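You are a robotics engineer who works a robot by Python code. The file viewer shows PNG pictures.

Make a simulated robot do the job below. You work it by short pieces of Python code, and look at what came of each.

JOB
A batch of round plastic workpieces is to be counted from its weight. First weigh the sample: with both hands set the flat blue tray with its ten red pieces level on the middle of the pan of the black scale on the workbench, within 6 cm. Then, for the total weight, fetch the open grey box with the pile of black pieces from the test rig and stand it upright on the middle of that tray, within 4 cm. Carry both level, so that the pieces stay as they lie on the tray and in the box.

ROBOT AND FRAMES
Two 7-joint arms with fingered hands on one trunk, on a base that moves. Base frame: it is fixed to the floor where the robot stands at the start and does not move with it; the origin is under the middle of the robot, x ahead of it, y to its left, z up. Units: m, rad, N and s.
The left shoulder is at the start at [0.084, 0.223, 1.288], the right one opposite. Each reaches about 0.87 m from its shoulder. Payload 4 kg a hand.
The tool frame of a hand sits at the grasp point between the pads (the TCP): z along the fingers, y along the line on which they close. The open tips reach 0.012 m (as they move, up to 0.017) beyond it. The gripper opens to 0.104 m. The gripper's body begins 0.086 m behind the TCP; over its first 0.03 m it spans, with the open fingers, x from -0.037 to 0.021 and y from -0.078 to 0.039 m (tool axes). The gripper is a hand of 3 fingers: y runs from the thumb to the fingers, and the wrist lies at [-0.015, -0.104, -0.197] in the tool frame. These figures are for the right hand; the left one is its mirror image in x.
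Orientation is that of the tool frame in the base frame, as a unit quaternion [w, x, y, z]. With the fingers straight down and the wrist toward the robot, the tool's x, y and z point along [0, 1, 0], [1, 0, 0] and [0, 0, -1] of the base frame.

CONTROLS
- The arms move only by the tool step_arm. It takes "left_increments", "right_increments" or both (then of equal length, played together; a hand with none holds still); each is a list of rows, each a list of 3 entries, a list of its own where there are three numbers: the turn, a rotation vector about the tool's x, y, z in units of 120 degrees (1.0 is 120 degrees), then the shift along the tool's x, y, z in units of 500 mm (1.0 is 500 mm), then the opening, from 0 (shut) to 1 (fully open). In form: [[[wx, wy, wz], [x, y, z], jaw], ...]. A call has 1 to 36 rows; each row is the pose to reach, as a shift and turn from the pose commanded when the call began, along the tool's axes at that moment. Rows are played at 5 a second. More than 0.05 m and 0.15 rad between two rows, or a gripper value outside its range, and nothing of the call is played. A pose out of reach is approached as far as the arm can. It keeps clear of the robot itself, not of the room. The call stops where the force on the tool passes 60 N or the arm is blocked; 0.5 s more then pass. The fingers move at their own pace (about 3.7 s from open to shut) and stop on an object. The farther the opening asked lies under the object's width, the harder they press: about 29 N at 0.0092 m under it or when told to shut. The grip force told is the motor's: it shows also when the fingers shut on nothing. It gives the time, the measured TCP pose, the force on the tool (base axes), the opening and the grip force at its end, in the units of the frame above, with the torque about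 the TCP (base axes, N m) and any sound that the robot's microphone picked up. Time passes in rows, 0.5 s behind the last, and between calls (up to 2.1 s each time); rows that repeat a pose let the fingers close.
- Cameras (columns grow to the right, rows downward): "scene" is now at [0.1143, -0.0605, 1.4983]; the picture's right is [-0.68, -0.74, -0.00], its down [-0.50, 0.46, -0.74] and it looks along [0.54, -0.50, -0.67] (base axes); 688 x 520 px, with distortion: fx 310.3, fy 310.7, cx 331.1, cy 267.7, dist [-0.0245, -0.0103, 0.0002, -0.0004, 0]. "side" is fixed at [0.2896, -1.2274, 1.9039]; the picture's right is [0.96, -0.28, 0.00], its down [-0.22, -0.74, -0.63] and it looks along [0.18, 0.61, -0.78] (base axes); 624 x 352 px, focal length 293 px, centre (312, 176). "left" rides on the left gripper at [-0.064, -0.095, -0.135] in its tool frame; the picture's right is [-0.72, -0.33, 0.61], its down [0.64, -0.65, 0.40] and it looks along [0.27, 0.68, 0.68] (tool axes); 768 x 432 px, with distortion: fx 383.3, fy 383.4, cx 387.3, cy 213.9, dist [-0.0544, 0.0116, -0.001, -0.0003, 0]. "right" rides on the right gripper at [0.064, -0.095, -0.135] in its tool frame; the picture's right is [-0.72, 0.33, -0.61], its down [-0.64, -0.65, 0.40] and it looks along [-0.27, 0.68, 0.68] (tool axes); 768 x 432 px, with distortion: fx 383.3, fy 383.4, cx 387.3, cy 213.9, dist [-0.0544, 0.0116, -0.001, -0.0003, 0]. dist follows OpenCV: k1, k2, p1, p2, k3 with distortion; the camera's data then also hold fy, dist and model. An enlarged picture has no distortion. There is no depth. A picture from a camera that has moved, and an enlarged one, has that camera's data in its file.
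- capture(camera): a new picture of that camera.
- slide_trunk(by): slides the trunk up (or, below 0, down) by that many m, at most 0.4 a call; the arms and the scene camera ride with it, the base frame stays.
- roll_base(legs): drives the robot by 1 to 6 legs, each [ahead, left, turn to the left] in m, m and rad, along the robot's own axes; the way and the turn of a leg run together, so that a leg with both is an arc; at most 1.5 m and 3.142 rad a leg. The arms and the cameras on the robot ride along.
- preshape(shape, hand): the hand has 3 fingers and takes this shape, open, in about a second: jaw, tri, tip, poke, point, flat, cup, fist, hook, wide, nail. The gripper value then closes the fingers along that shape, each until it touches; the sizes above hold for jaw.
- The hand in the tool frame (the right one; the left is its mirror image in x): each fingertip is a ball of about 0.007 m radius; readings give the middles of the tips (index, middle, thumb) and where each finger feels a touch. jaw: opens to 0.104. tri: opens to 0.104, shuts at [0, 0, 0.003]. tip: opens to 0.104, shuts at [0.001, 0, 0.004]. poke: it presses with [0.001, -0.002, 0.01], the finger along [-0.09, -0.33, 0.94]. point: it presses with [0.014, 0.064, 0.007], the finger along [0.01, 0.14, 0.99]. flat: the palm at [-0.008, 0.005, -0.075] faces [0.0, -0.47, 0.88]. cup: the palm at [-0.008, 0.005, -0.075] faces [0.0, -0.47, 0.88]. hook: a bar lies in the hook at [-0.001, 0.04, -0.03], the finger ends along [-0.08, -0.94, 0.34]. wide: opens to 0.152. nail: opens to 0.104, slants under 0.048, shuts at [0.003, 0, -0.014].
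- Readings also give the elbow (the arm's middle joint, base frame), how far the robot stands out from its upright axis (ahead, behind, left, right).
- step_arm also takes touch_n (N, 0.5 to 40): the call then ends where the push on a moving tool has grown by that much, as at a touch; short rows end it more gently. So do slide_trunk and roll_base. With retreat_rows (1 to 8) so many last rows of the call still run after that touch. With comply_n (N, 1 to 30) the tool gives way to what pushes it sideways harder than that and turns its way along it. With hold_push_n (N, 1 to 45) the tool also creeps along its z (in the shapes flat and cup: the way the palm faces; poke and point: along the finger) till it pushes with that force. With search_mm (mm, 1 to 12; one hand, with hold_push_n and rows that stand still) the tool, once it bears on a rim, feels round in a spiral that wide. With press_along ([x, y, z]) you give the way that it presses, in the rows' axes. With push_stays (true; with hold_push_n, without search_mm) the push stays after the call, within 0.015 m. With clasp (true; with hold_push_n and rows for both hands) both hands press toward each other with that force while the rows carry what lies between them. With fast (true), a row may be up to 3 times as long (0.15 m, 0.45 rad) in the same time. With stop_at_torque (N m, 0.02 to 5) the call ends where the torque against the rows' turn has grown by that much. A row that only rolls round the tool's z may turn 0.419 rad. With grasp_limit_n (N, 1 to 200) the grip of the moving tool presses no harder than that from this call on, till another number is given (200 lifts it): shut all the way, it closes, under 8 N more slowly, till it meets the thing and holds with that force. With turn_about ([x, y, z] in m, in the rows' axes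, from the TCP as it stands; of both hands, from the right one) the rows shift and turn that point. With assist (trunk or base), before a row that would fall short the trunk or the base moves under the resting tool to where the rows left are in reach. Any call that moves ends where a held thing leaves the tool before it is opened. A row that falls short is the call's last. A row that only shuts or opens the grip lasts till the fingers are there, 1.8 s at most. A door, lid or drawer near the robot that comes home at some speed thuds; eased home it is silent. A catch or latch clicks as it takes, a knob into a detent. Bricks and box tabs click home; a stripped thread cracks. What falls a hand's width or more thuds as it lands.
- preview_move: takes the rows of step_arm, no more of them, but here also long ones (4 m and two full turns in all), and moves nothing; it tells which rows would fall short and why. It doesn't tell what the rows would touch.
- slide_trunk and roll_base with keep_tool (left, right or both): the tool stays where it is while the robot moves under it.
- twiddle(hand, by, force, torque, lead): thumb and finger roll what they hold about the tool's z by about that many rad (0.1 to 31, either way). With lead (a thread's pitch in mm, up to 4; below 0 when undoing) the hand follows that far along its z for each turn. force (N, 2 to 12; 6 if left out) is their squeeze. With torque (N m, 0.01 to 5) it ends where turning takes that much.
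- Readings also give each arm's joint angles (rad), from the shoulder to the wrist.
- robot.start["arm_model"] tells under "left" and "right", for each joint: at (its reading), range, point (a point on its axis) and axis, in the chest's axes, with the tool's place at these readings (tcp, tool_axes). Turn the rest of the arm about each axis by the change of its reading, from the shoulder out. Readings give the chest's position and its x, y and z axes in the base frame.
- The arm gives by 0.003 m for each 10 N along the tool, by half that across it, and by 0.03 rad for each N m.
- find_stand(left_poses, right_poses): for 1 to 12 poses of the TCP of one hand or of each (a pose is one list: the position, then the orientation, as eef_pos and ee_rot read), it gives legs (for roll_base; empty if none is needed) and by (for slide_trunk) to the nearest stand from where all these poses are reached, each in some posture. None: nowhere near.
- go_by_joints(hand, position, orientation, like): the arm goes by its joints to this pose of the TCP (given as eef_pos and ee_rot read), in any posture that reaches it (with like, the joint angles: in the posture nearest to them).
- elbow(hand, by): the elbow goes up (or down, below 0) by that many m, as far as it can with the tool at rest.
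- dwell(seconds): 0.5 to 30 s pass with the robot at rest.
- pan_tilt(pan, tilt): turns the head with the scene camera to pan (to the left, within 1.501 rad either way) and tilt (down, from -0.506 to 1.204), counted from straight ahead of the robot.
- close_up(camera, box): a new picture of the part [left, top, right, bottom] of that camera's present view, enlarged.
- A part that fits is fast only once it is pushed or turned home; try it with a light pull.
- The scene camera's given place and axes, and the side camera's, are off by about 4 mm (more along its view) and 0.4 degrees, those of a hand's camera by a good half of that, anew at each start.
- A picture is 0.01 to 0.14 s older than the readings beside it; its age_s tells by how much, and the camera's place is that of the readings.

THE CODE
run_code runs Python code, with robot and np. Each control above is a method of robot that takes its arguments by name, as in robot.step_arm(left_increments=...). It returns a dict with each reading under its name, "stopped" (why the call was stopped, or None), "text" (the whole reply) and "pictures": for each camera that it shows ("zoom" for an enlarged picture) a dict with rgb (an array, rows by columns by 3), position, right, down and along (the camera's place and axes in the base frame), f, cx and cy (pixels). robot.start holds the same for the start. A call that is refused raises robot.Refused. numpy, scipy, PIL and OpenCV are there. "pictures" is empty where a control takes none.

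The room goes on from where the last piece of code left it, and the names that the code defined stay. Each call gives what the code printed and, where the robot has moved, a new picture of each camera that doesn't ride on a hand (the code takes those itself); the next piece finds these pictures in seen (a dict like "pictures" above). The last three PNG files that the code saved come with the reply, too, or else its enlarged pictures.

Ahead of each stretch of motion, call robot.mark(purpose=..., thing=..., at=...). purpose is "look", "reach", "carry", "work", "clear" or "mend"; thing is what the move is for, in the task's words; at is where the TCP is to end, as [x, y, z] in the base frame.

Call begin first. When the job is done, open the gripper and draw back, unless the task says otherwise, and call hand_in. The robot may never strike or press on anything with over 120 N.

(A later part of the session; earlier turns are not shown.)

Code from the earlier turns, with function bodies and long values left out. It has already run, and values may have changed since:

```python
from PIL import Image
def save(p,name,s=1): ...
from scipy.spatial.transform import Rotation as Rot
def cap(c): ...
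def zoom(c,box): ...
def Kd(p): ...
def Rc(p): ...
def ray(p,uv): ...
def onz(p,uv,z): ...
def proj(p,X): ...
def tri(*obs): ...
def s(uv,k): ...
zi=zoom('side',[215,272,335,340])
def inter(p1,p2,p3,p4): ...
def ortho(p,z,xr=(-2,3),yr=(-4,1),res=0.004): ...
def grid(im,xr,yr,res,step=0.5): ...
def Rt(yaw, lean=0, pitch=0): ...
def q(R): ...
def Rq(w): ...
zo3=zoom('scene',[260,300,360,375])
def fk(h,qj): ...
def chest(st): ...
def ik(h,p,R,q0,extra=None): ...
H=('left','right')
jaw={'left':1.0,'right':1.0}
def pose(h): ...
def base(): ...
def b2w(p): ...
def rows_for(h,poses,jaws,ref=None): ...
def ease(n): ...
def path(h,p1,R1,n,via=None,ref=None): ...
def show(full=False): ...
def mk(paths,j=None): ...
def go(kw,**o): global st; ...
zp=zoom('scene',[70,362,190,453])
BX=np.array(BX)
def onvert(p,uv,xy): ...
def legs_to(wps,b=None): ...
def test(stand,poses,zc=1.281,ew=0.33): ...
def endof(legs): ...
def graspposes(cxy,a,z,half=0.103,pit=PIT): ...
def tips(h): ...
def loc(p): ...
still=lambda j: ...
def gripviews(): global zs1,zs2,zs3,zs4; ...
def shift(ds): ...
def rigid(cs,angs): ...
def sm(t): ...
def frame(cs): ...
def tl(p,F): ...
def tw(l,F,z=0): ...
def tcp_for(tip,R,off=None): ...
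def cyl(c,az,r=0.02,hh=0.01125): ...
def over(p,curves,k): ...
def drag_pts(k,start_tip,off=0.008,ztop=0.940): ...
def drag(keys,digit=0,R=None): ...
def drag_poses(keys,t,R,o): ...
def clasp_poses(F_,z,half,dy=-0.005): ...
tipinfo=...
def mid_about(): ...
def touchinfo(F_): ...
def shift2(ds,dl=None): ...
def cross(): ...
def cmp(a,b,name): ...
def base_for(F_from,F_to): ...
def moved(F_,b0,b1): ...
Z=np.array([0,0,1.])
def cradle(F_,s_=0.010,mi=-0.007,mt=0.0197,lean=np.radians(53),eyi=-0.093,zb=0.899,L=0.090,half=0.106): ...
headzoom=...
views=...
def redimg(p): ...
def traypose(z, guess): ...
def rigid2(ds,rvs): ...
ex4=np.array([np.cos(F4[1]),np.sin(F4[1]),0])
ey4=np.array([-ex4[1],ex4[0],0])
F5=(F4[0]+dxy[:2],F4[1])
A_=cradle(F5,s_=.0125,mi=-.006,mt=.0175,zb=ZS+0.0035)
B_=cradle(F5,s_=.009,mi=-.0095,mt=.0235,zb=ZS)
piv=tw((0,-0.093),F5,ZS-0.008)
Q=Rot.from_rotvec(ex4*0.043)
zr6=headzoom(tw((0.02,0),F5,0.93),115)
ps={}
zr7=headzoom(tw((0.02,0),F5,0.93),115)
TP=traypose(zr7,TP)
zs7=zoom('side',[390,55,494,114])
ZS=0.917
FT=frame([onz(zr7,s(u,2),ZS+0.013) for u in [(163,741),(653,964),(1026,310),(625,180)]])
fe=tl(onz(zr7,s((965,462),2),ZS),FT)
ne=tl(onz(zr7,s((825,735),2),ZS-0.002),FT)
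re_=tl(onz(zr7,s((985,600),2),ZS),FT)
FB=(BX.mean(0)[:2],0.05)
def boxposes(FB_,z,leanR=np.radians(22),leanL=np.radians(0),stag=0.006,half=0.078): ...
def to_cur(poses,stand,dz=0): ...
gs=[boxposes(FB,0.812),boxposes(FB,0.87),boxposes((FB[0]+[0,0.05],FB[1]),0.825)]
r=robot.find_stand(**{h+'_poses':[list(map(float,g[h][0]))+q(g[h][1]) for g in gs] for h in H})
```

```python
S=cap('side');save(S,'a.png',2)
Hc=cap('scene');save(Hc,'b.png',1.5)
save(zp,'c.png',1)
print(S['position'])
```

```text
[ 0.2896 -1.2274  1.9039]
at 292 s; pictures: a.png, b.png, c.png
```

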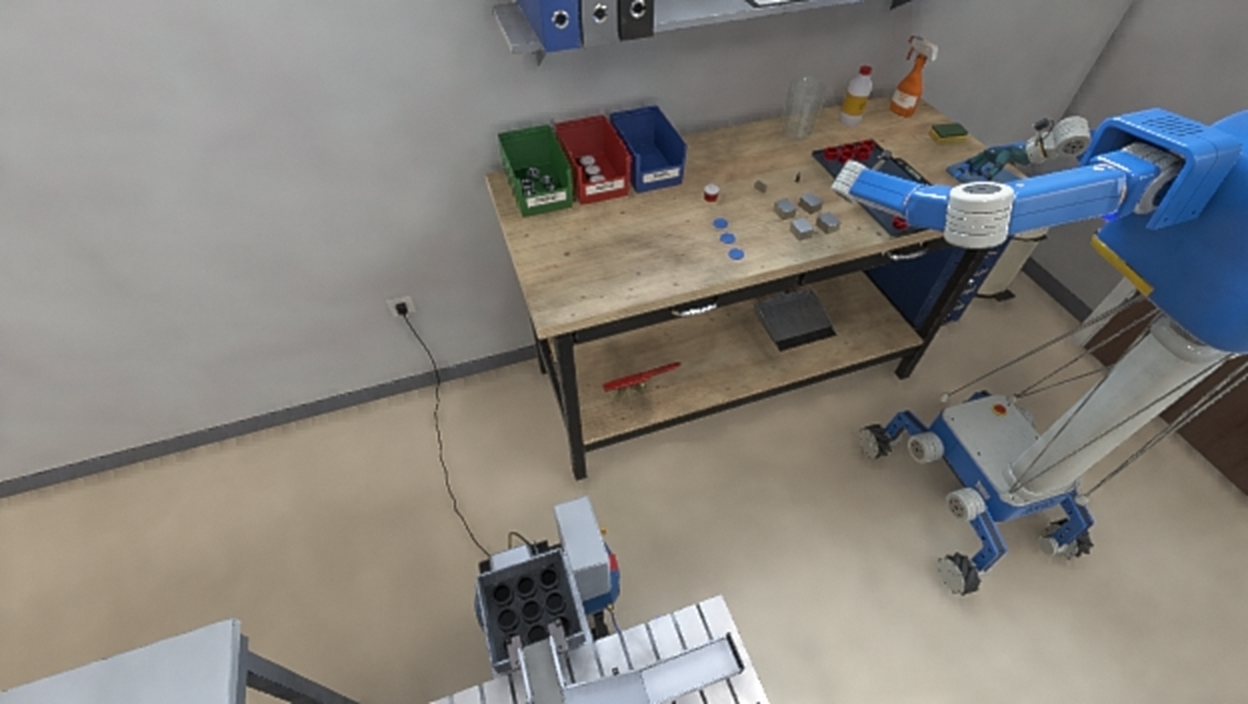

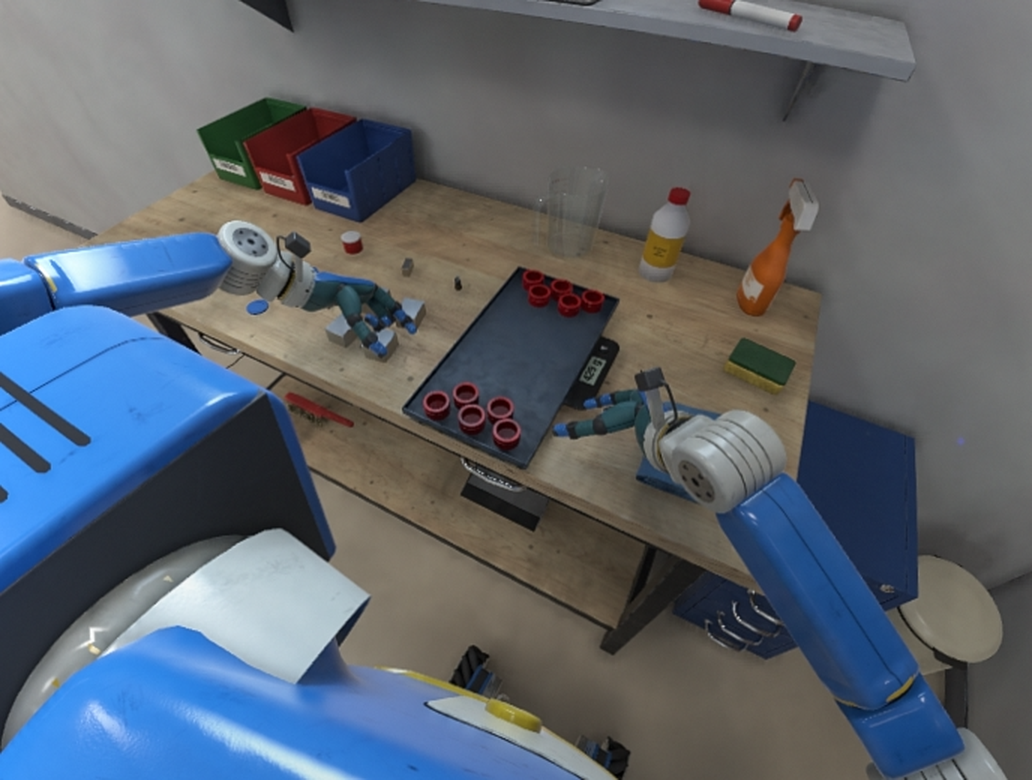

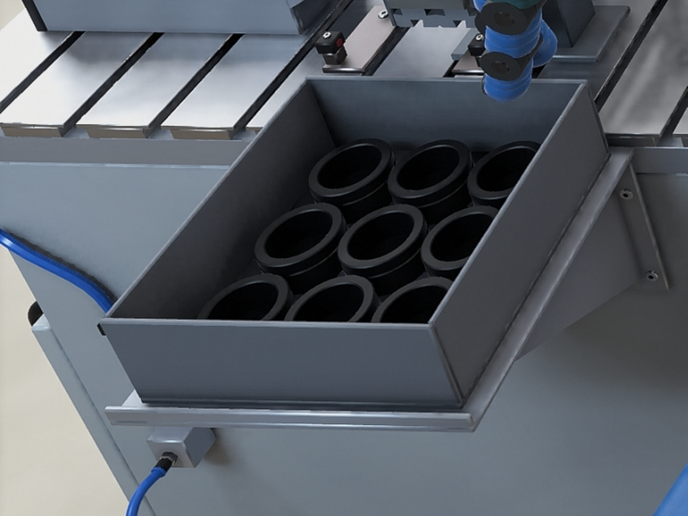

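```python
zz=zoom('side',[200,235,400,348]);save(zz,'a.png',2)
save(zi,'b.png',1.4)
save(robot.start['pictures']['scene'],'c.png',1.5)
```

```text
at 292 s; pictures: a.png, b.png, c.png
```

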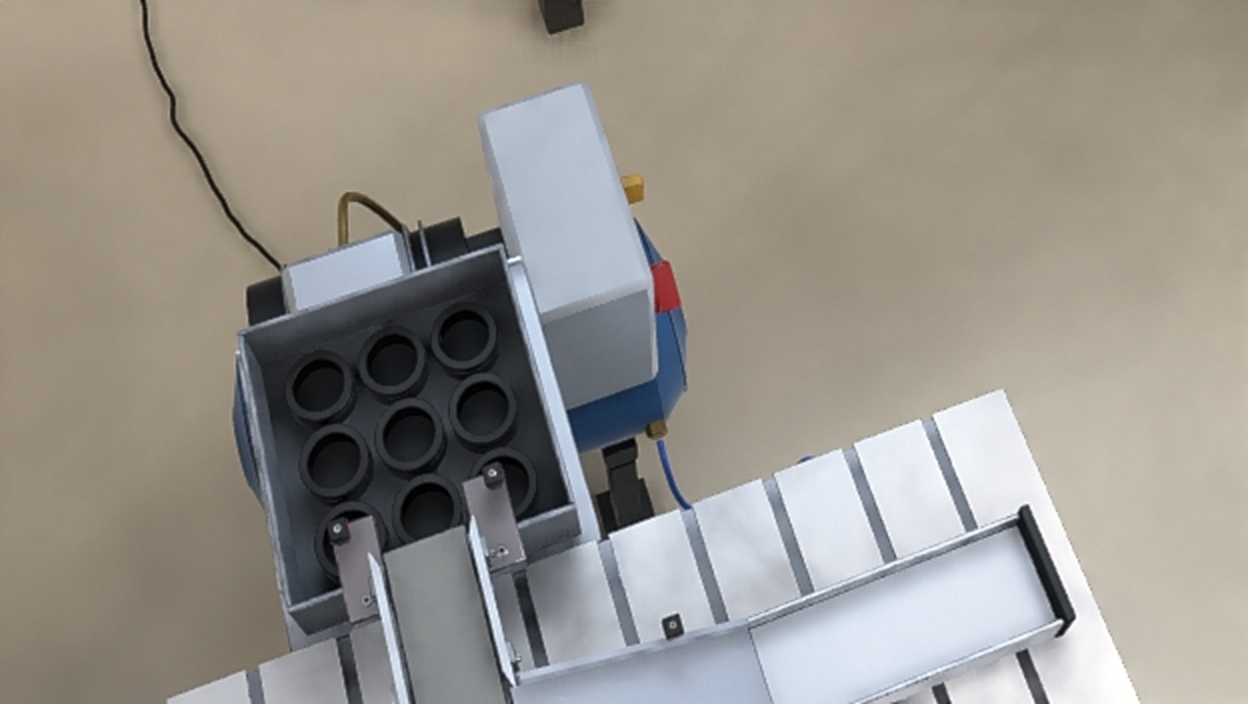

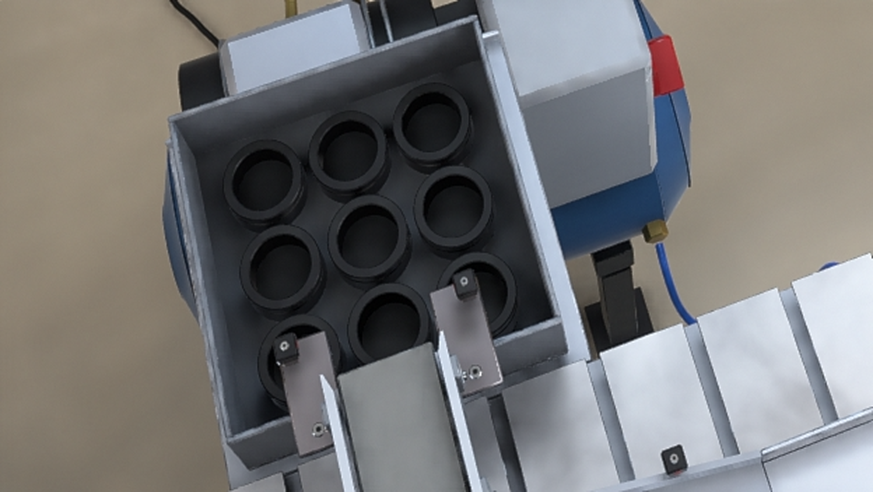

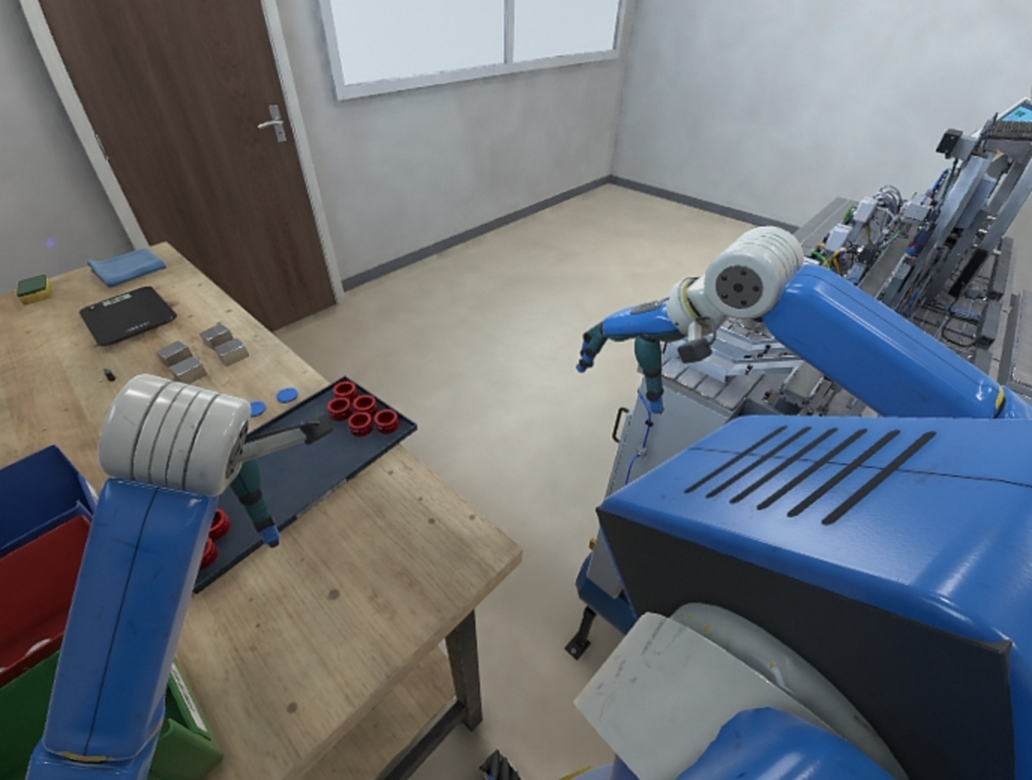

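```python
b=base()
def w2b(p,b=None):
    b=base() if b is None else b
    return Rot.from_euler('z',-b[2]).apply(np.array([p[0]-b[0],p[1]-b[1],p[2] if len(p)>2 else 0]))
for uv in [(875,440),(958,573),(1068,540)]:
    P=onz(S,np.array(uv)/2,0.05);print(P,w2b(P))
stand=[0.85,-0.68,np.radians(200)]
for sx in (1,-1):
    for sy in (1,-1):
        print(sx,sy,Rot.from_euler('z',stand[2]).apply([0.30*sx,0.28*sy,0])+[stand[0],stand[1],0])
pp=to_cur(boxposes(FB,0.98),stand)
for h in H: print(h,pp[h][0],w2b(pp[h][0]),w2b(pose(h)[0]),np.degrees((pose(h)[1].inv()*pp[h][1]).magnitude()))
test(stand,boxposes(FB,0.98))
test(stand,boxposes(FB,0.81),zc=1.18)
```

```text
[ 1.4739 -0.4329  0.05  ] [0.2482 0.1951 0.05  ]
[ 1.4646 -0.9274  0.05  ] [-0.2464  0.2011  0.05  ]
[ 1.8723 -0.9371  0.05  ] [-0.2533 -0.2067  0.05  ]
1 1 [ 0.6639 -1.0457  0.    ]
1 -1 [ 0.4723 -0.5195  0.    ]
-1 1 [ 1.2277 -0.8405  0.    ]
-1 -1 [ 1.0361 -0.3143  0.    ]
left [ 1.664  -0.0852  0.983 ] [0.5972 0.0073 0.983 ] [0.4656 0.4347 0.9991] 66.6589205737953
right [1.7235 0.0597 0.9828] [ 0.7424 -0.0512  0.9828] [0.4788 0.1412 0.999 ] 37.26260625949421
left [ 0.5683  0.0384 -0.3527  1.6929  0.1112 -1.5438  0.2681] 0.0 0.0 elbow(rob) [ 0.2682  0.2096 -0.2558] wrist [ 0.5019  0.0525 -0.1008]
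right [ 0.7804  0.0215 -0.0715  1.2039  0.0557 -1.2054  0.7347] 0.0 0.0 elbow(rob) [ 0.3202 -0.1931 -0.2074] wrist [ 0.6168 -0.1044 -0.121 ]
left [ 0.4677  0.0125 -0.367   1.5932  0.0576 -1.3647  0.2355] 0.0 0.0 elbow(rob) [ 0.2398  0.2065 -0.274 ] wrist [ 0.5019  0.0525 -0.1698]
right [ 0.7316 -0.0077 -0.0637  1.0666  0.0238 -1.0238  0.7197] 0.0 0.0 elbow(rob) [ 0.3078 -0.1878 -0.2196] wrist [ 0.6168 -0.1044 -0.19  ]
at 292 s; pictures: none, as the robot has not moved
```

```python
robot.mark(purpose="reach",thing="open grey box with the black pieces",at=[0.2136,-0.889,0.81])
st=robot.roll_base(legs=legs_to([[1.35,-0.80,np.radians(165)]]));show()
st=robot.pan_tilt(pan=0.0,tilt=0.85)
Hc=cap('scene');save(Hc,'a.png',1.5)
zb1=headzoom([0.2136,-0.889,0.81],60);Image.fromarray(over(zb1,[np.array([[*c[:2],0.83] for c in list(BX)+[BX[0]]])],1.5)).save('b.png')
```

```text
stopped: None t 295.6 base [1.3452, -0.8046, 2.889] out [0.54, 0.339, 0.647, 0.361] chest [1.3432, -0.8024, 1.2836]
left [0.787, -1.1075, 1.0012] [-0.426, 0.665, -0.586, -0.183] F [-0.4, -0.8, 0.4] T [-0.01, 0.0, -0.01] gap 0.0781 grip 0.0
   q [-0.147, 1.536, -0.248, 1.585, 2.443, -0.778, 0.101] elbow [1.1341, -1.3141, 1.2659] tips [[0.0, 0.045, 0.0036], [0.0088, -0.0036, -0.0474], [0.0, -0.0453, 0.0026]]
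right [0.8477, -0.8182, 0.9985] [-0.268, -0.435, 0.768, -0.387] F [0.4, 0.4, -0.4] T [-0.03, -0.02, -0.01] gap 0.0752 grip 0.0
   q [0.531, 0.333, -0.808, 1.96, 0.483, -1.155, 1.74] elbow [1.1625, -0.4535, 1.0283] tips [[0.0004, 0.0443, 0.0039], [-0.0093, -0.0036, -0.0473], [0.0003, -0.0447, 0.0024]]
cut short leg 1
at 297 s; pictures: scene, side, a.png, b.png
```

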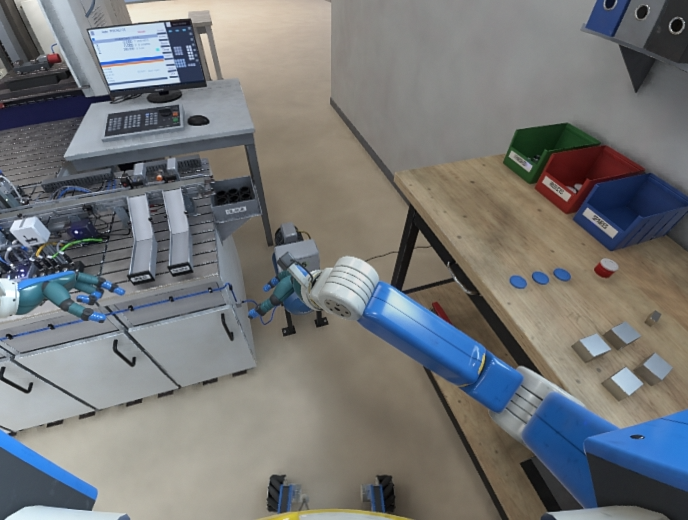

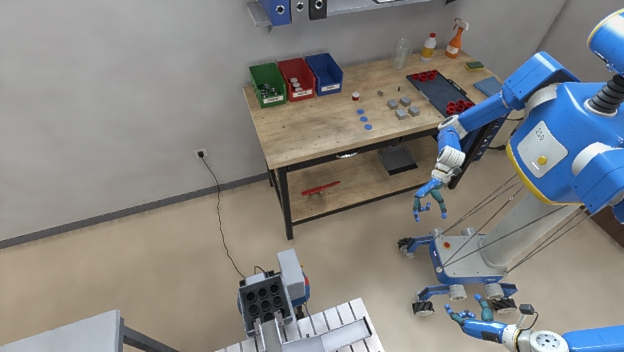

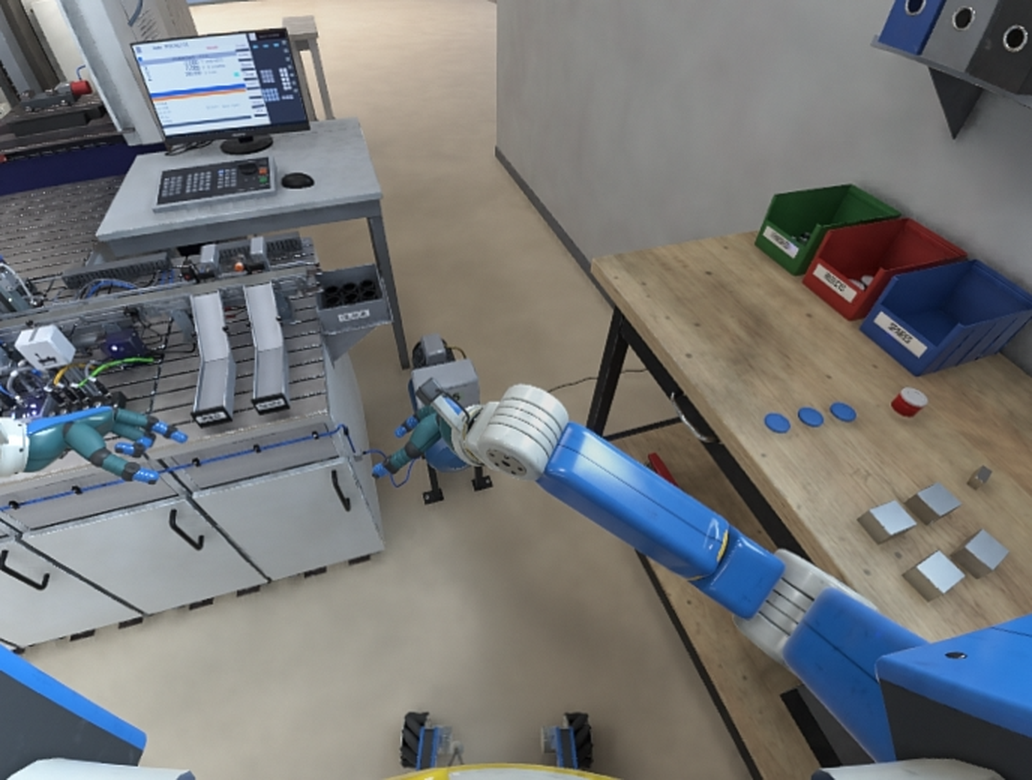

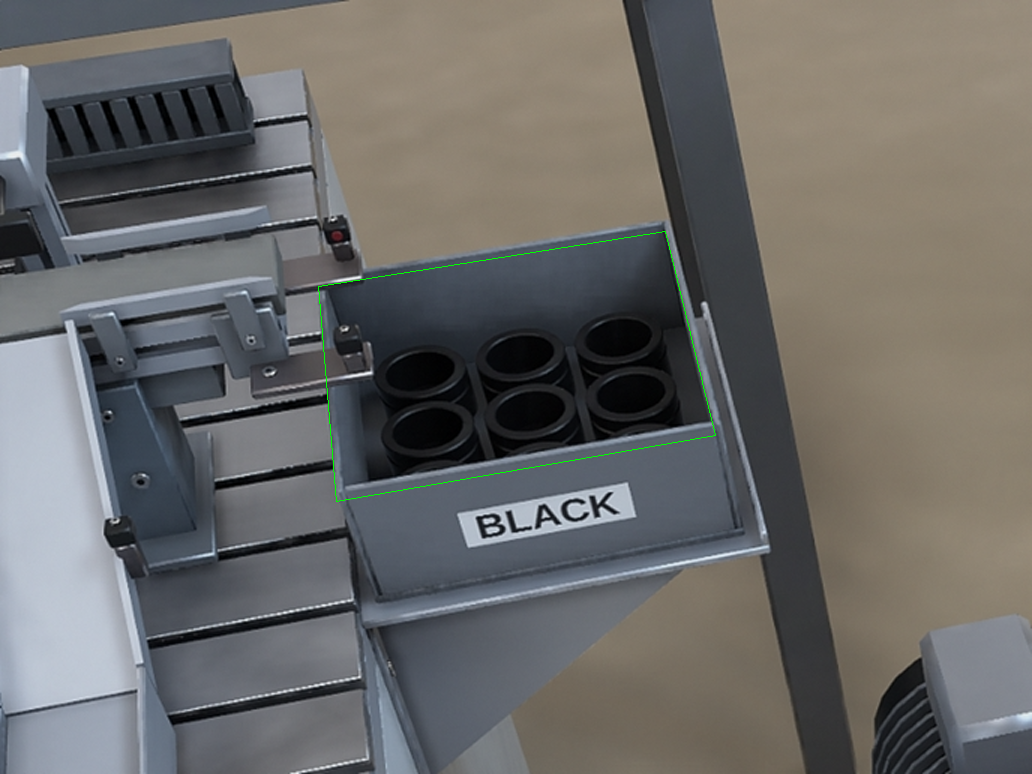

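```python
print(st['text'][-600:])
zz=zoom('side',[360,20,520,130]);
im=over(zz,[np.array([tw(l,FT,0.93) for l in [(-.1055,-.2),(.1055,-.2),(.1055,.2),(-.1055,.2),(-.1055,-.2)]])],2)
Image.fromarray(im).save('a.png')
pp=to_cur(boxposes(FB,0.99),stand)
ps={h:path(h,pp[h][0],pp[h][1],18) for h in H}
for h in H:
    P_=np.array([pose(h)[0]]+[p for p,R in ps[h]]);print(h,np.linalg.norm(np.diff(P_,axis=0),axis=1).max())
print(robot.preview_move(**mk(ps,0.3))['text'])
print([round(float(np.linalg.norm(a[0]-b_[0])),3) for a,b_ in zip(ps['left'],ps['right'])])
```

```text
torque: [-0.02, -0.01, -0.03]
right_finger_gap: 0.0752
right_gripper_force: 0.0
right_shape: tip
right_fingertips: [[0.0004, 0.0443, 0.0039], [-0.0093, -0.0036, -0.0473], [0.0003, -0.0447, 0.0024]]
right_joint angles: [0.531, 0.332, -0.81, 1.958, 0.482, -1.157, 1.74]
right_elbow: [1.1647, -0.4551, 1.03]
trunk travel left (down, up): [-0.7, 0.24]
robot x, y, heading: [1.3452, -0.8046, 2.888]
stands out: [0.54, 0.339, 0.649, 0.359]
chest position: [1.3424, -0.8051, 1.2837]
chest axes: [[-0.9691, 0.2465, -0.0019], [-0.2465, -0.9691, -0.0021], [-0.0024, -0.0016, 1.0]]
head pan, tilt: [0.002, 0.85]
left 0.037070000932798594
right 0.027008643885669946
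every row is in reach
left fingertips at the last pose, as now bent (base frame): [[0.728, -0.638, 0.99], [0.765, -0.672, 1.04], [0.804, -0.685, 0.99]]
right fingertips at the last pose, as now bent (base frame): [[0.602, -0.548, 0.99], [0.658, -0.55, 1.034], [0.678, -0.594, 0.991]]
[0.292, 0.286, 0.278, 0.266, 0.253, 0.238, 0.223, 0.208, 0.193, 0.181, 0.171, 0.163, 0.158, 0.156, 0.155, 0.156, 0.156, 0.157]
at 297 s; pictures: scene, side, a.png
```

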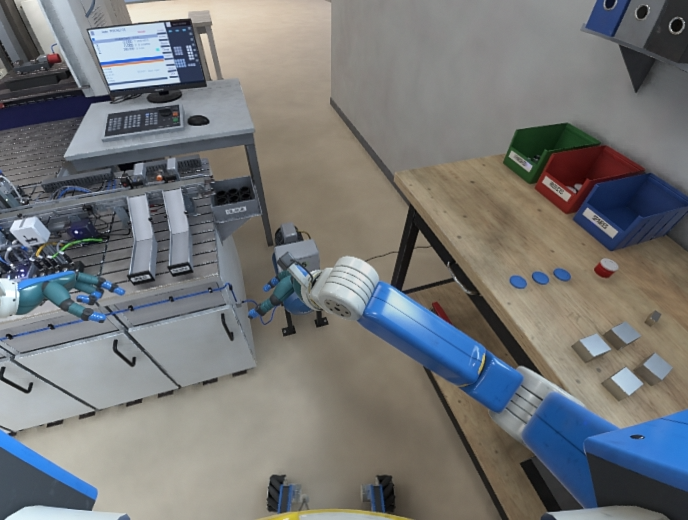

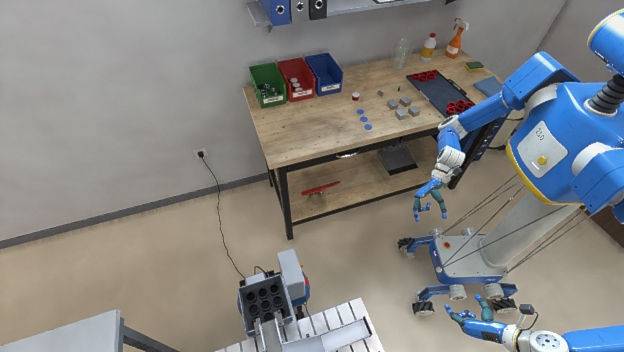

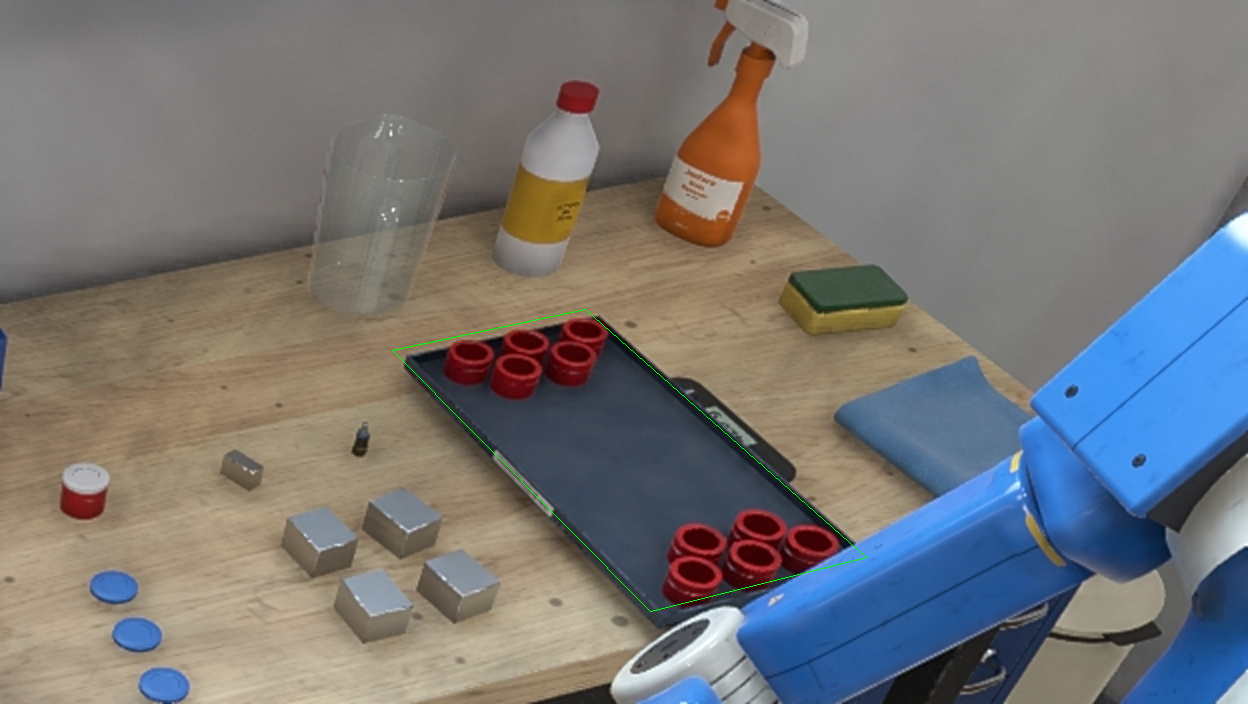

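```python
robot.mark(purpose="reach",thing="open grey box with the black pieces",at=[0.2136,-0.889,0.81])
for h in H:
    st=robot.preshape(shape='jaw',hand=h);jaw[h]=1.0
pp=to_cur(boxposes(FB,0.99),stand)
ps={h:path(h,pp[h][0],pp[h][1],16) for h in H}
go(mk(ps,0.3))
for h in H: print(h,pose(h)[0]-pp[h][0],np.degrees((pose(h)[1].inv()*pp[h][1]).magnitude()))
```

```text
stopped: None t 303.3 base [1.3452, -0.8047, 2.888] out [0.794, 0.338, 0.41, 0.387] chest [1.3421, -0.8018, 1.2851]
left [0.7668, -0.6617, 0.9919] [0.0, -0.487, 0.873, 0.0] F [-0.2, -0.4, 0.1] T [-0.02, 0.02, 0.0] gap 0.0312 grip 0.1
   q [1.059, 0.649, -1.101, 1.752, 0.689, -1.243, 1.005] elbow [0.9052, -1.0471, 1.1843] tips [[-0.0057, 0.0232, 0.0038], [0.0113, 0.0227, 0.004], [-0.0002, -0.0235, 0.0025]]
right [0.6404, -0.5693, 0.9929] [-0.168, -0.478, 0.857, -0.096] F [-0.8, -0.5, -0.4] T [0.0, 0.01, -0.01] gap 0.0311 grip 0.0
   q [0.967, 0.482, -0.784, 1.271, 0.56, -1.094, 1.265] elbow [1.0722, -0.4175, 1.1491] tips [[0.0064, 0.0231, 0.0047], [-0.0106, 0.0231, 0.0038], [0.0002, -0.0243, 0.0028]]
left joints allow a turn about the tool's z of [2.269, -0.873]
right joints allow a turn about the tool's z of [1.222, -1.571]
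left [ 0.0016  0.0003 -0.0011] 0.025379461784284962
right [ 0.001  -0.0004  0.0001] 0.38204021015240375
at 303 s; pictures: scene, side
```

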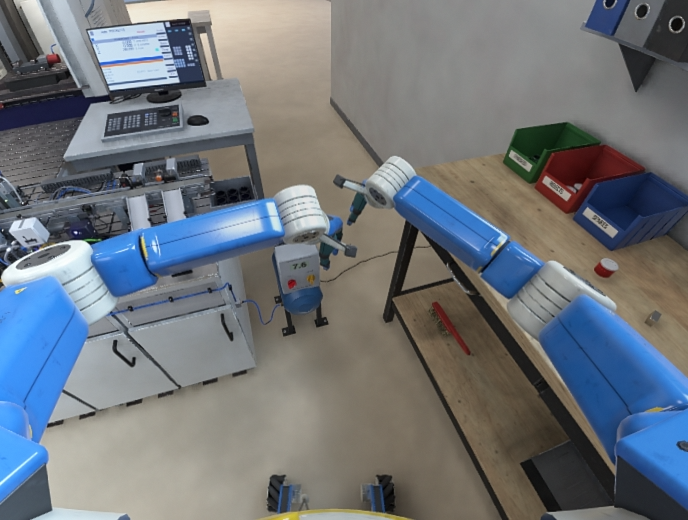

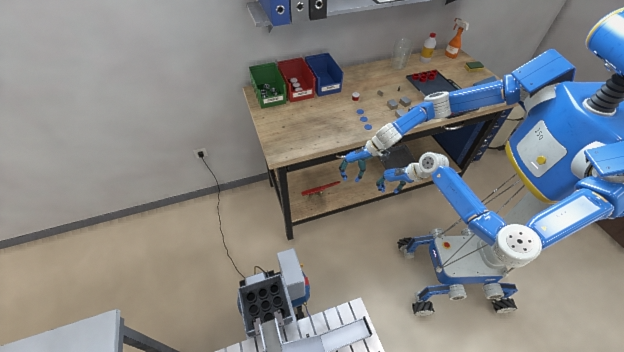

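```python
Hc=cap('scene')
for n_,uv,z_ in [('rig corner',(256,367),0),('rig base',(20,434),0),('comp foot',(290,335),0),('comp foot2',(323,326),0),('bench leg',(388,320),0),('wheelL',(268,490),0.05),('wheelR',(395,490),0.05),('wheel front',(277,474),0.08)]:
    P=onz(Hc,np.array(uv),z_);print(n_,P,w2b(P))
def fp(b_,z=0.0): return np.array([Rot.from_euler('z',b_[2]).apply([x,y,0])+[b_[0],b_[1],z] for x,y in [(.305,.235),(.305,-.235),(0.0,-.235),(0.0,.235),(.305,.235)]])
Image.fromarray(over(Hc,[fp(stand)],2)).save('a.png')
zc=zoom('scene',[200,230,380,366]);save(zc,'b.png',1.5)
```

```text
rig corner [ 0.4994 -0.9761  0.    ] [0.7758 0.3782 0.    ]
rig base [ 0.5738 -2.058   0.    ] [0.4323 1.4067 0.    ]
comp foot [ 0.3634 -0.7818  0.    ] [0.9561 0.2241 0.    ]
comp foot2 [ 0.3531 -0.5972  0.    ] [1.0124 0.048  0.    ]
bench leg [ 0.4053 -0.2374  0.    ] [ 1.0522 -0.3134  0.    ]
wheelL [ 1.032  -0.9729  0.05  ] [0.261  0.2414 0.05  ]
wheelR [ 1.1519 -0.5005  0.05  ] [ 0.2634 -0.246   0.05  ]
wheel front [ 0.9922 -0.9283  0.08  ] [0.3107 0.2083 0.08  ]
at 303 s; pictures: a.png, b.png
```

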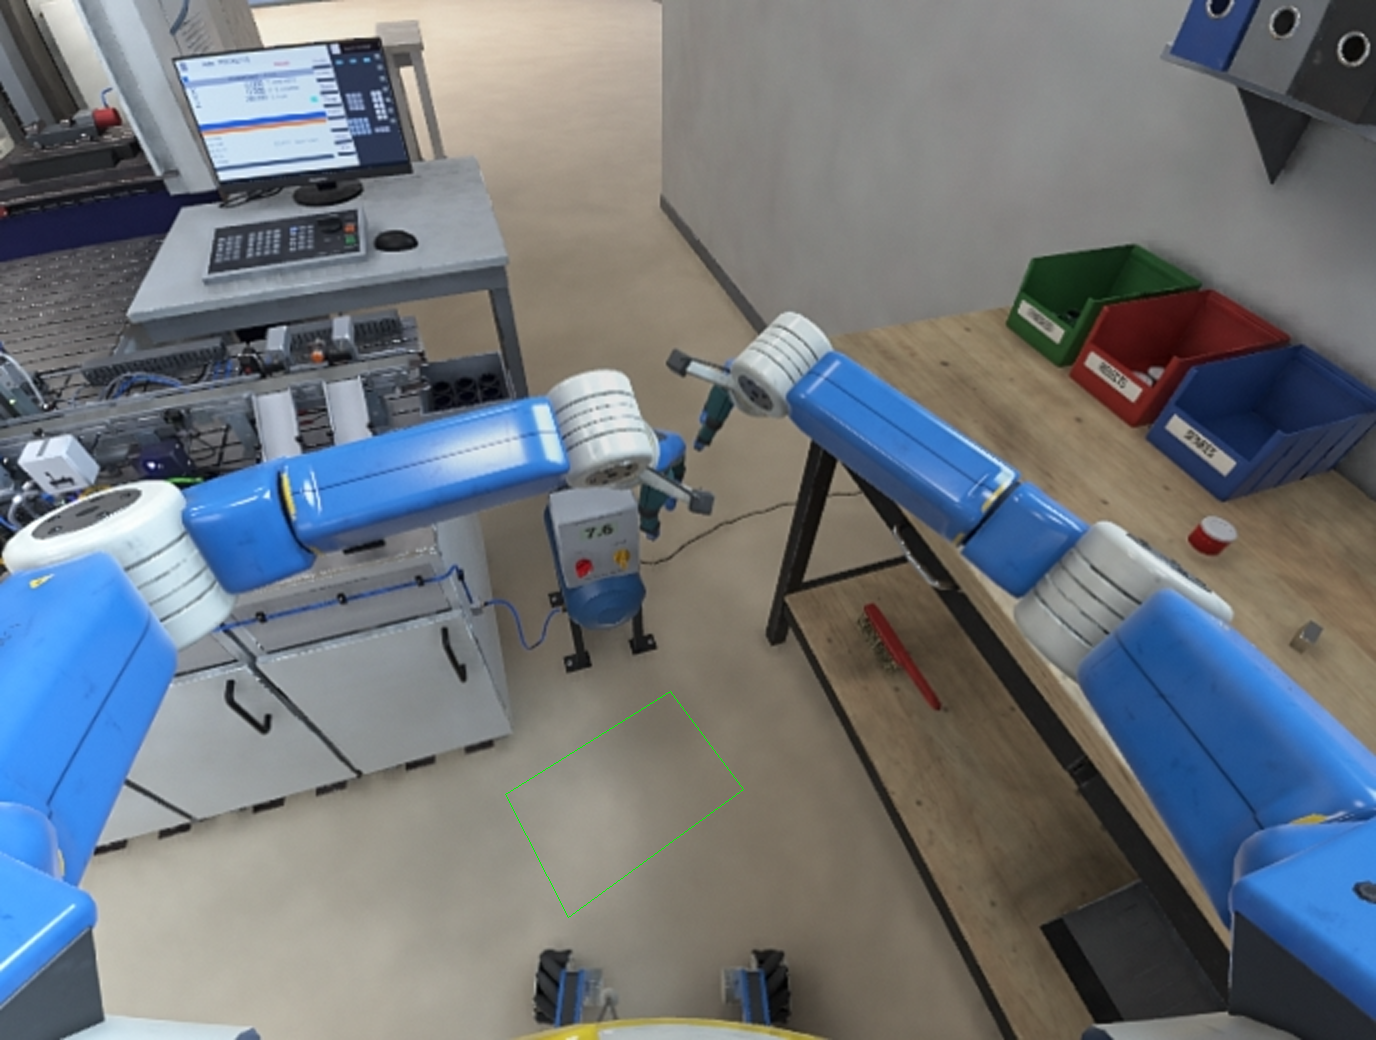

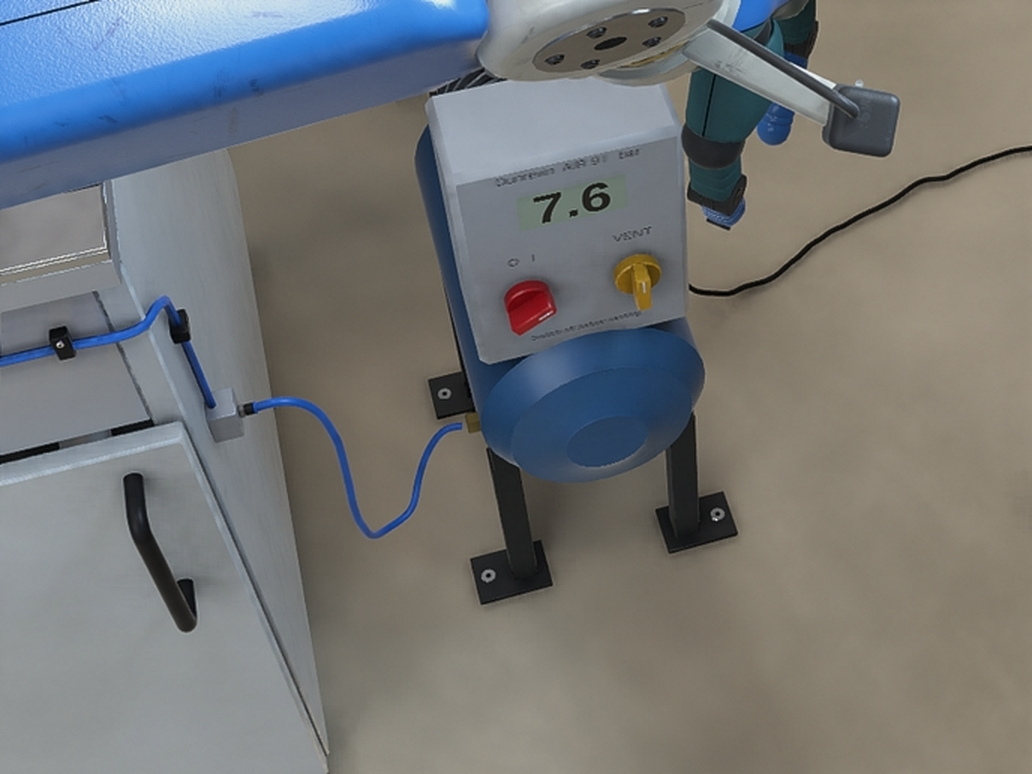

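```python
robot.mark(purpose="reach",thing="open grey box with the black pieces",at=[0.2136,-0.889,0.81])
st=robot.roll_base(legs=legs_to([stand]));show();print(st['text'][-400:])
L6=cap('left');R6=cap('right');Hc=cap('scene')
rim=lambda F_,z=0.83,a=.0795,b_=.0765:np.array([tw(l,F_,z) for l in [(a,-b_),(-a,-b_),(-a,b_),(a,b_),(a,-b_)]])
def dense(c_,n=12): return np.vstack([np.linspace(a,b_,n) for a,b_ in zip(c_[:-1],c_[1:])])
Image.fromarray(over(L6,[dense(rim(FB))],1.7)).save('a.png');Image.fromarray(over(R6,[dense(rim(FB))],1.7)).save('b.png')
zb2=headzoom([0.2136,-0.889,0.81],70);Image.fromarray(over(zb2,[rim(FB)],1.5)).save('c.png')
tipinfo(FB)
```

```text
stopped: None t 306.5 base [0.8402, -0.6814, -2.787] out [0.792, 0.328, 0.41, 0.387] chest [0.8384, -0.6833, 1.2848]
left [0.2851, -0.895, 0.9935] [0.001, 0.725, -0.689, -0.001] F [0.6, -0.6, 0.0] T [0.0, 0.02, 0.01] gap 0.0312 grip 0.2
   q [1.059, 0.649, -1.101, 1.756, 0.691, -1.244, 1.007] elbow [0.6172, -1.1307, 1.1872] tips [[-0.0057, 0.0232, 0.0038], [0.0113, 0.0227, 0.004], [-0.0002, -0.0235, 0.0025]]
right [0.1291, -0.89, 0.9944] [0.131, 0.712, -0.675, 0.141] F [0.1, 0.7, 0.9] T [0.0, -0.02, 0.02] gap 0.0311 grip 0.1
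   q [0.967, 0.483, -0.782, 1.274, 0.56, -1.094, 1.267] elbow [0.3951, -0.5207, 1.1482] tips [[0.0064, 0.0231, 0.0047], [-0.0106, 0.0231, 0.0038], [0.0002, -0.0243, 0.0028]]
joint angles: [0.967, 0.483, -0.782, 1.274, 0.56, -1.094, 1.267]
right_elbow: [0.3951, -0.5207, 1.1482]
trunk travel left (down, up): [-0.7, 0.24]
robot x, y, heading: [0.8402, -0.6814, -2.787]
stands out: [0.792, 0.328, 0.41, 0.387]
chest position: [0.8384, -0.6833, 1.2848]
chest axes: [[-0.9373, -0.3485, -0.0014], [0.3485, -0.9373, -0.0001], [-0.0013, -0.0006, 1.0]]
head pan, tilt: [0.002, 0.85]
left [(array([ 0.0479, -0.0038]), 0.9898), (array([ 0.0946, -0.0093]), 0.9909)]
right [(array([-0.1075, -0.0045]), 0.9924), (array([-0.0601,  0.0021]), 0.992)]
at 307 s; pictures: scene, side, a.png, b.png, c.png
```

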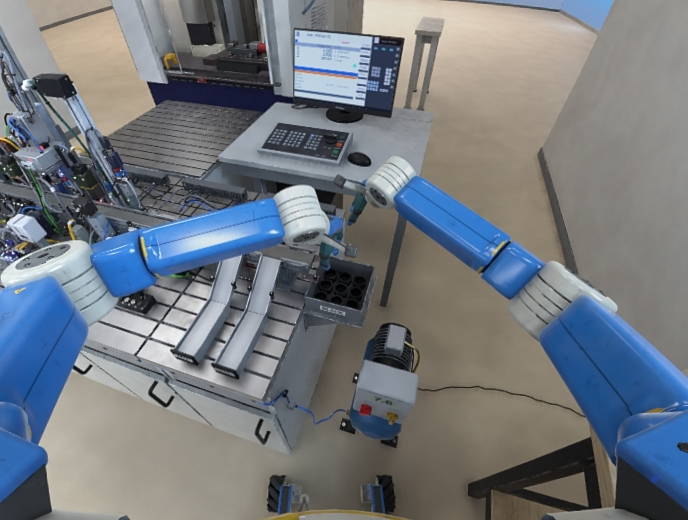

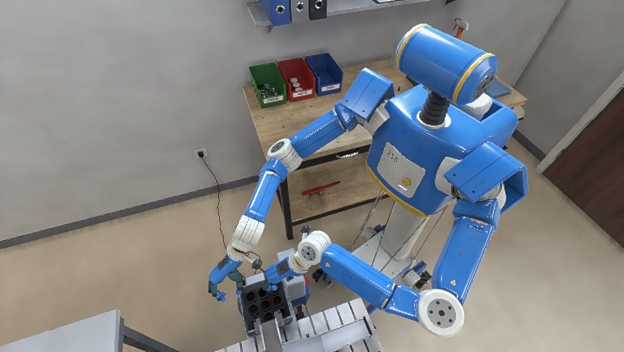

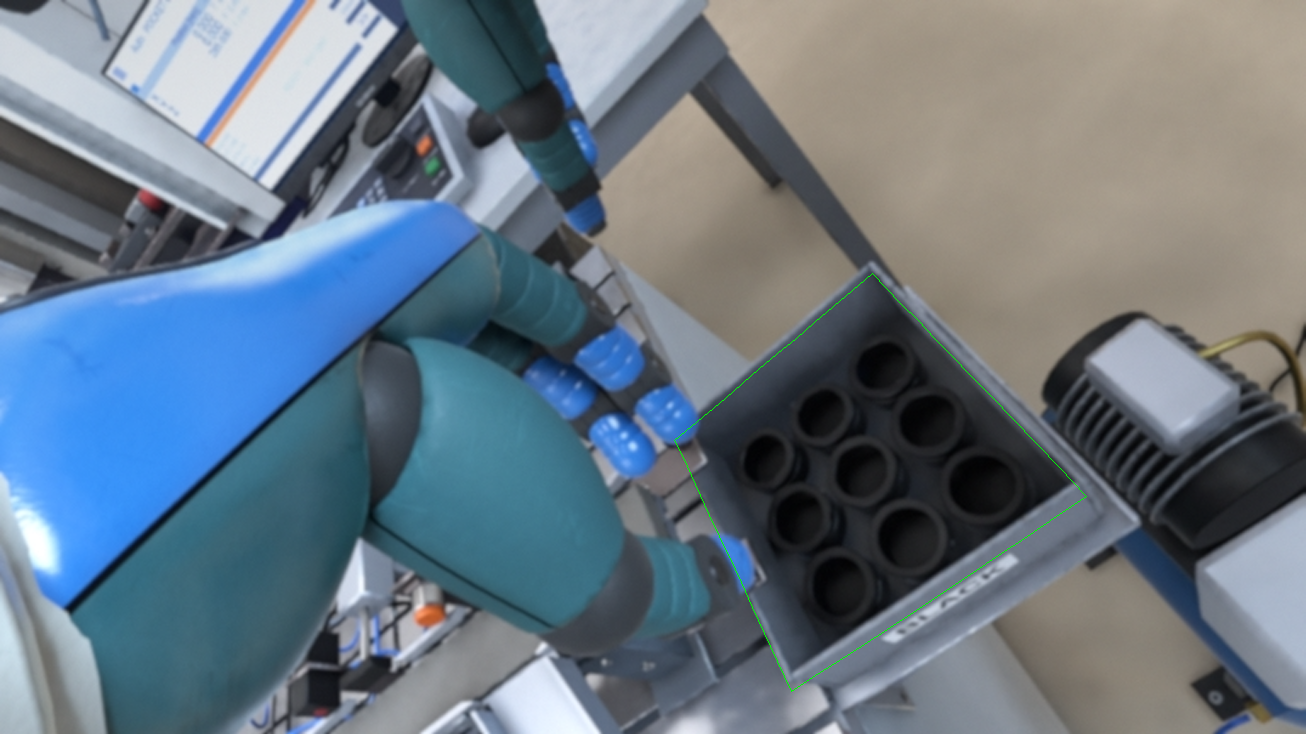

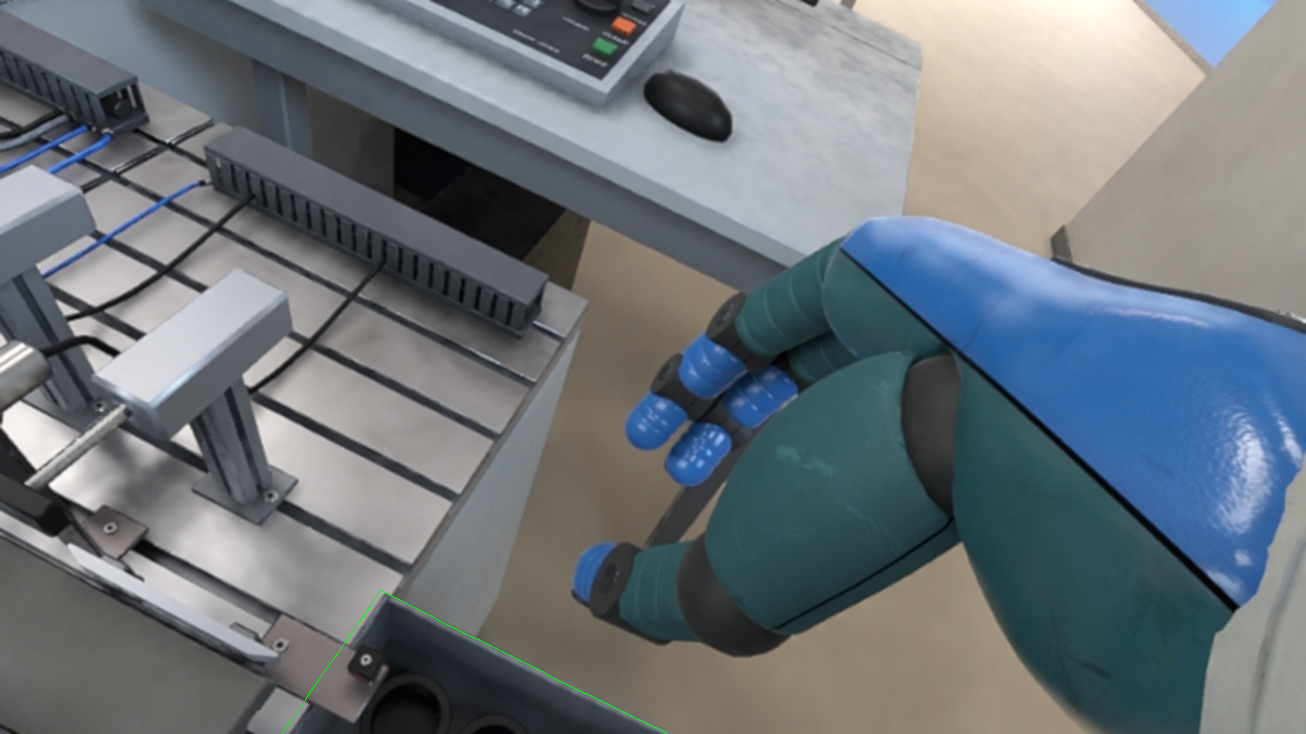

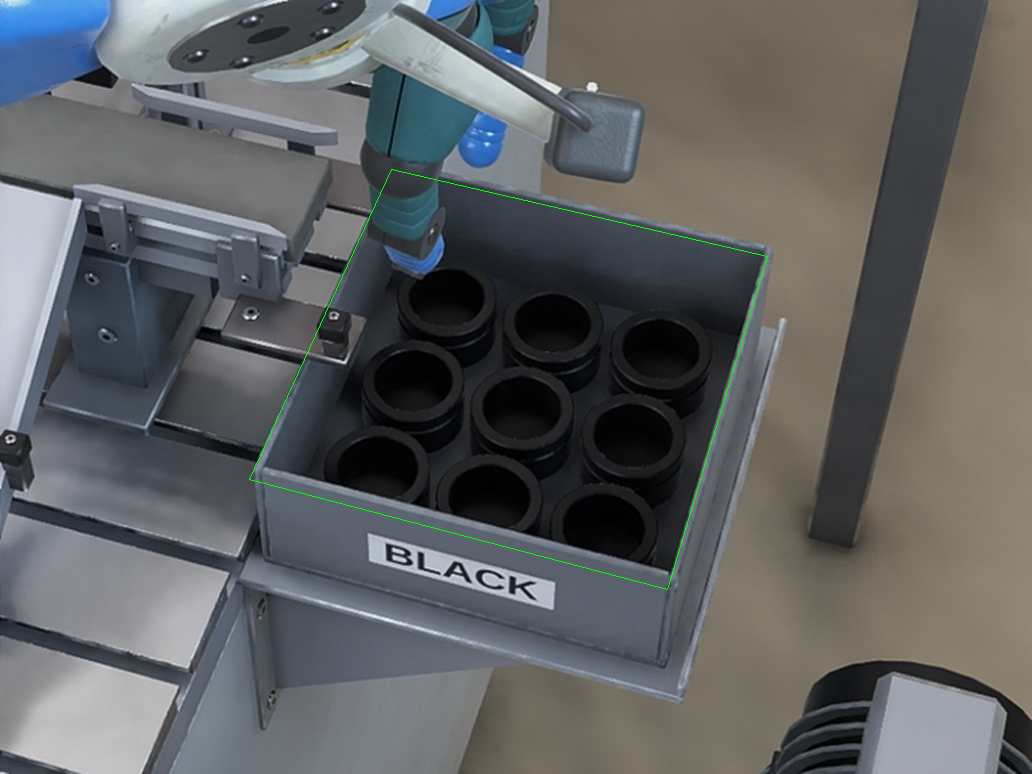

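```python
zl=zoom('left',[380,140,680,420]);save(zl,'a.png',1.5);print(zl['rgb'].shape)
print('FR',tri((L6,s((870,263),1.7)),(zb2,s((770,247),1.5)),(zb1,s((668,222),1.5))))
print('NL',tri((L6,s((791,684),1.7)),(zb2,s((256,470),1.5)),(zb1,s((340,489),1.5))))
print('NR',tri((L6,s((1092,488),1.7)),(zb2,s((674,578),1.5)),(zb1,s((717,426),1.5))))
for z_ in (0.83,0.833):
    print(z_,[onz(L6,s(uv,1.7),z_) for uv in [(870,263),(791,684),(1092,488)]],onz(R6,s((385,590),1.7),z_))
    print('   ',[onz(zb2,s(uv,1.5),z_) for uv in [(770,247),(256,470),(674,578)]])
```

```text
(435, 768, 3)
FR (array([ 0.127 , -0.815 ,  0.8325]), [0.0015294897085972453, 0.0015390395339462588, 0.0005440020444562181])
NL (array([ 0.2955, -0.9586,  0.8346]), [0.00037802880817017925, 0.0005040759780032277, 0.00013747262119699724])
NR (array([ 0.2887, -0.8065,  0.8346]), [0.0013199844086010293, 0.0015063212161238527, 0.0010051122232616263])
0.83 [array([ 0.1236, -0.8137,  0.83  ]), array([ 0.2943, -0.9603,  0.83  ]), array([ 0.2879, -0.805 ,  0.83  ])] [ 0.1371 -0.9677  0.83  ]
    [array([ 0.1254, -0.8168,  0.83  ]), array([ 0.2924, -0.9608,  0.83  ]), array([ 0.2841, -0.8078,  0.83  ])]
0.833 [array([ 0.1261, -0.8138,  0.833 ]), array([ 0.2951, -0.9589,  0.833 ]), array([ 0.2888, -0.8052,  0.833 ])] [ 0.1379 -0.967   0.833 ]
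    [array([ 0.1281, -0.8164,  0.833 ]), array([ 0.2944, -0.9597,  0.833 ]), array([ 0.286 , -0.8075,  0.833 ])]
at 307 s; pictures: a.png
```

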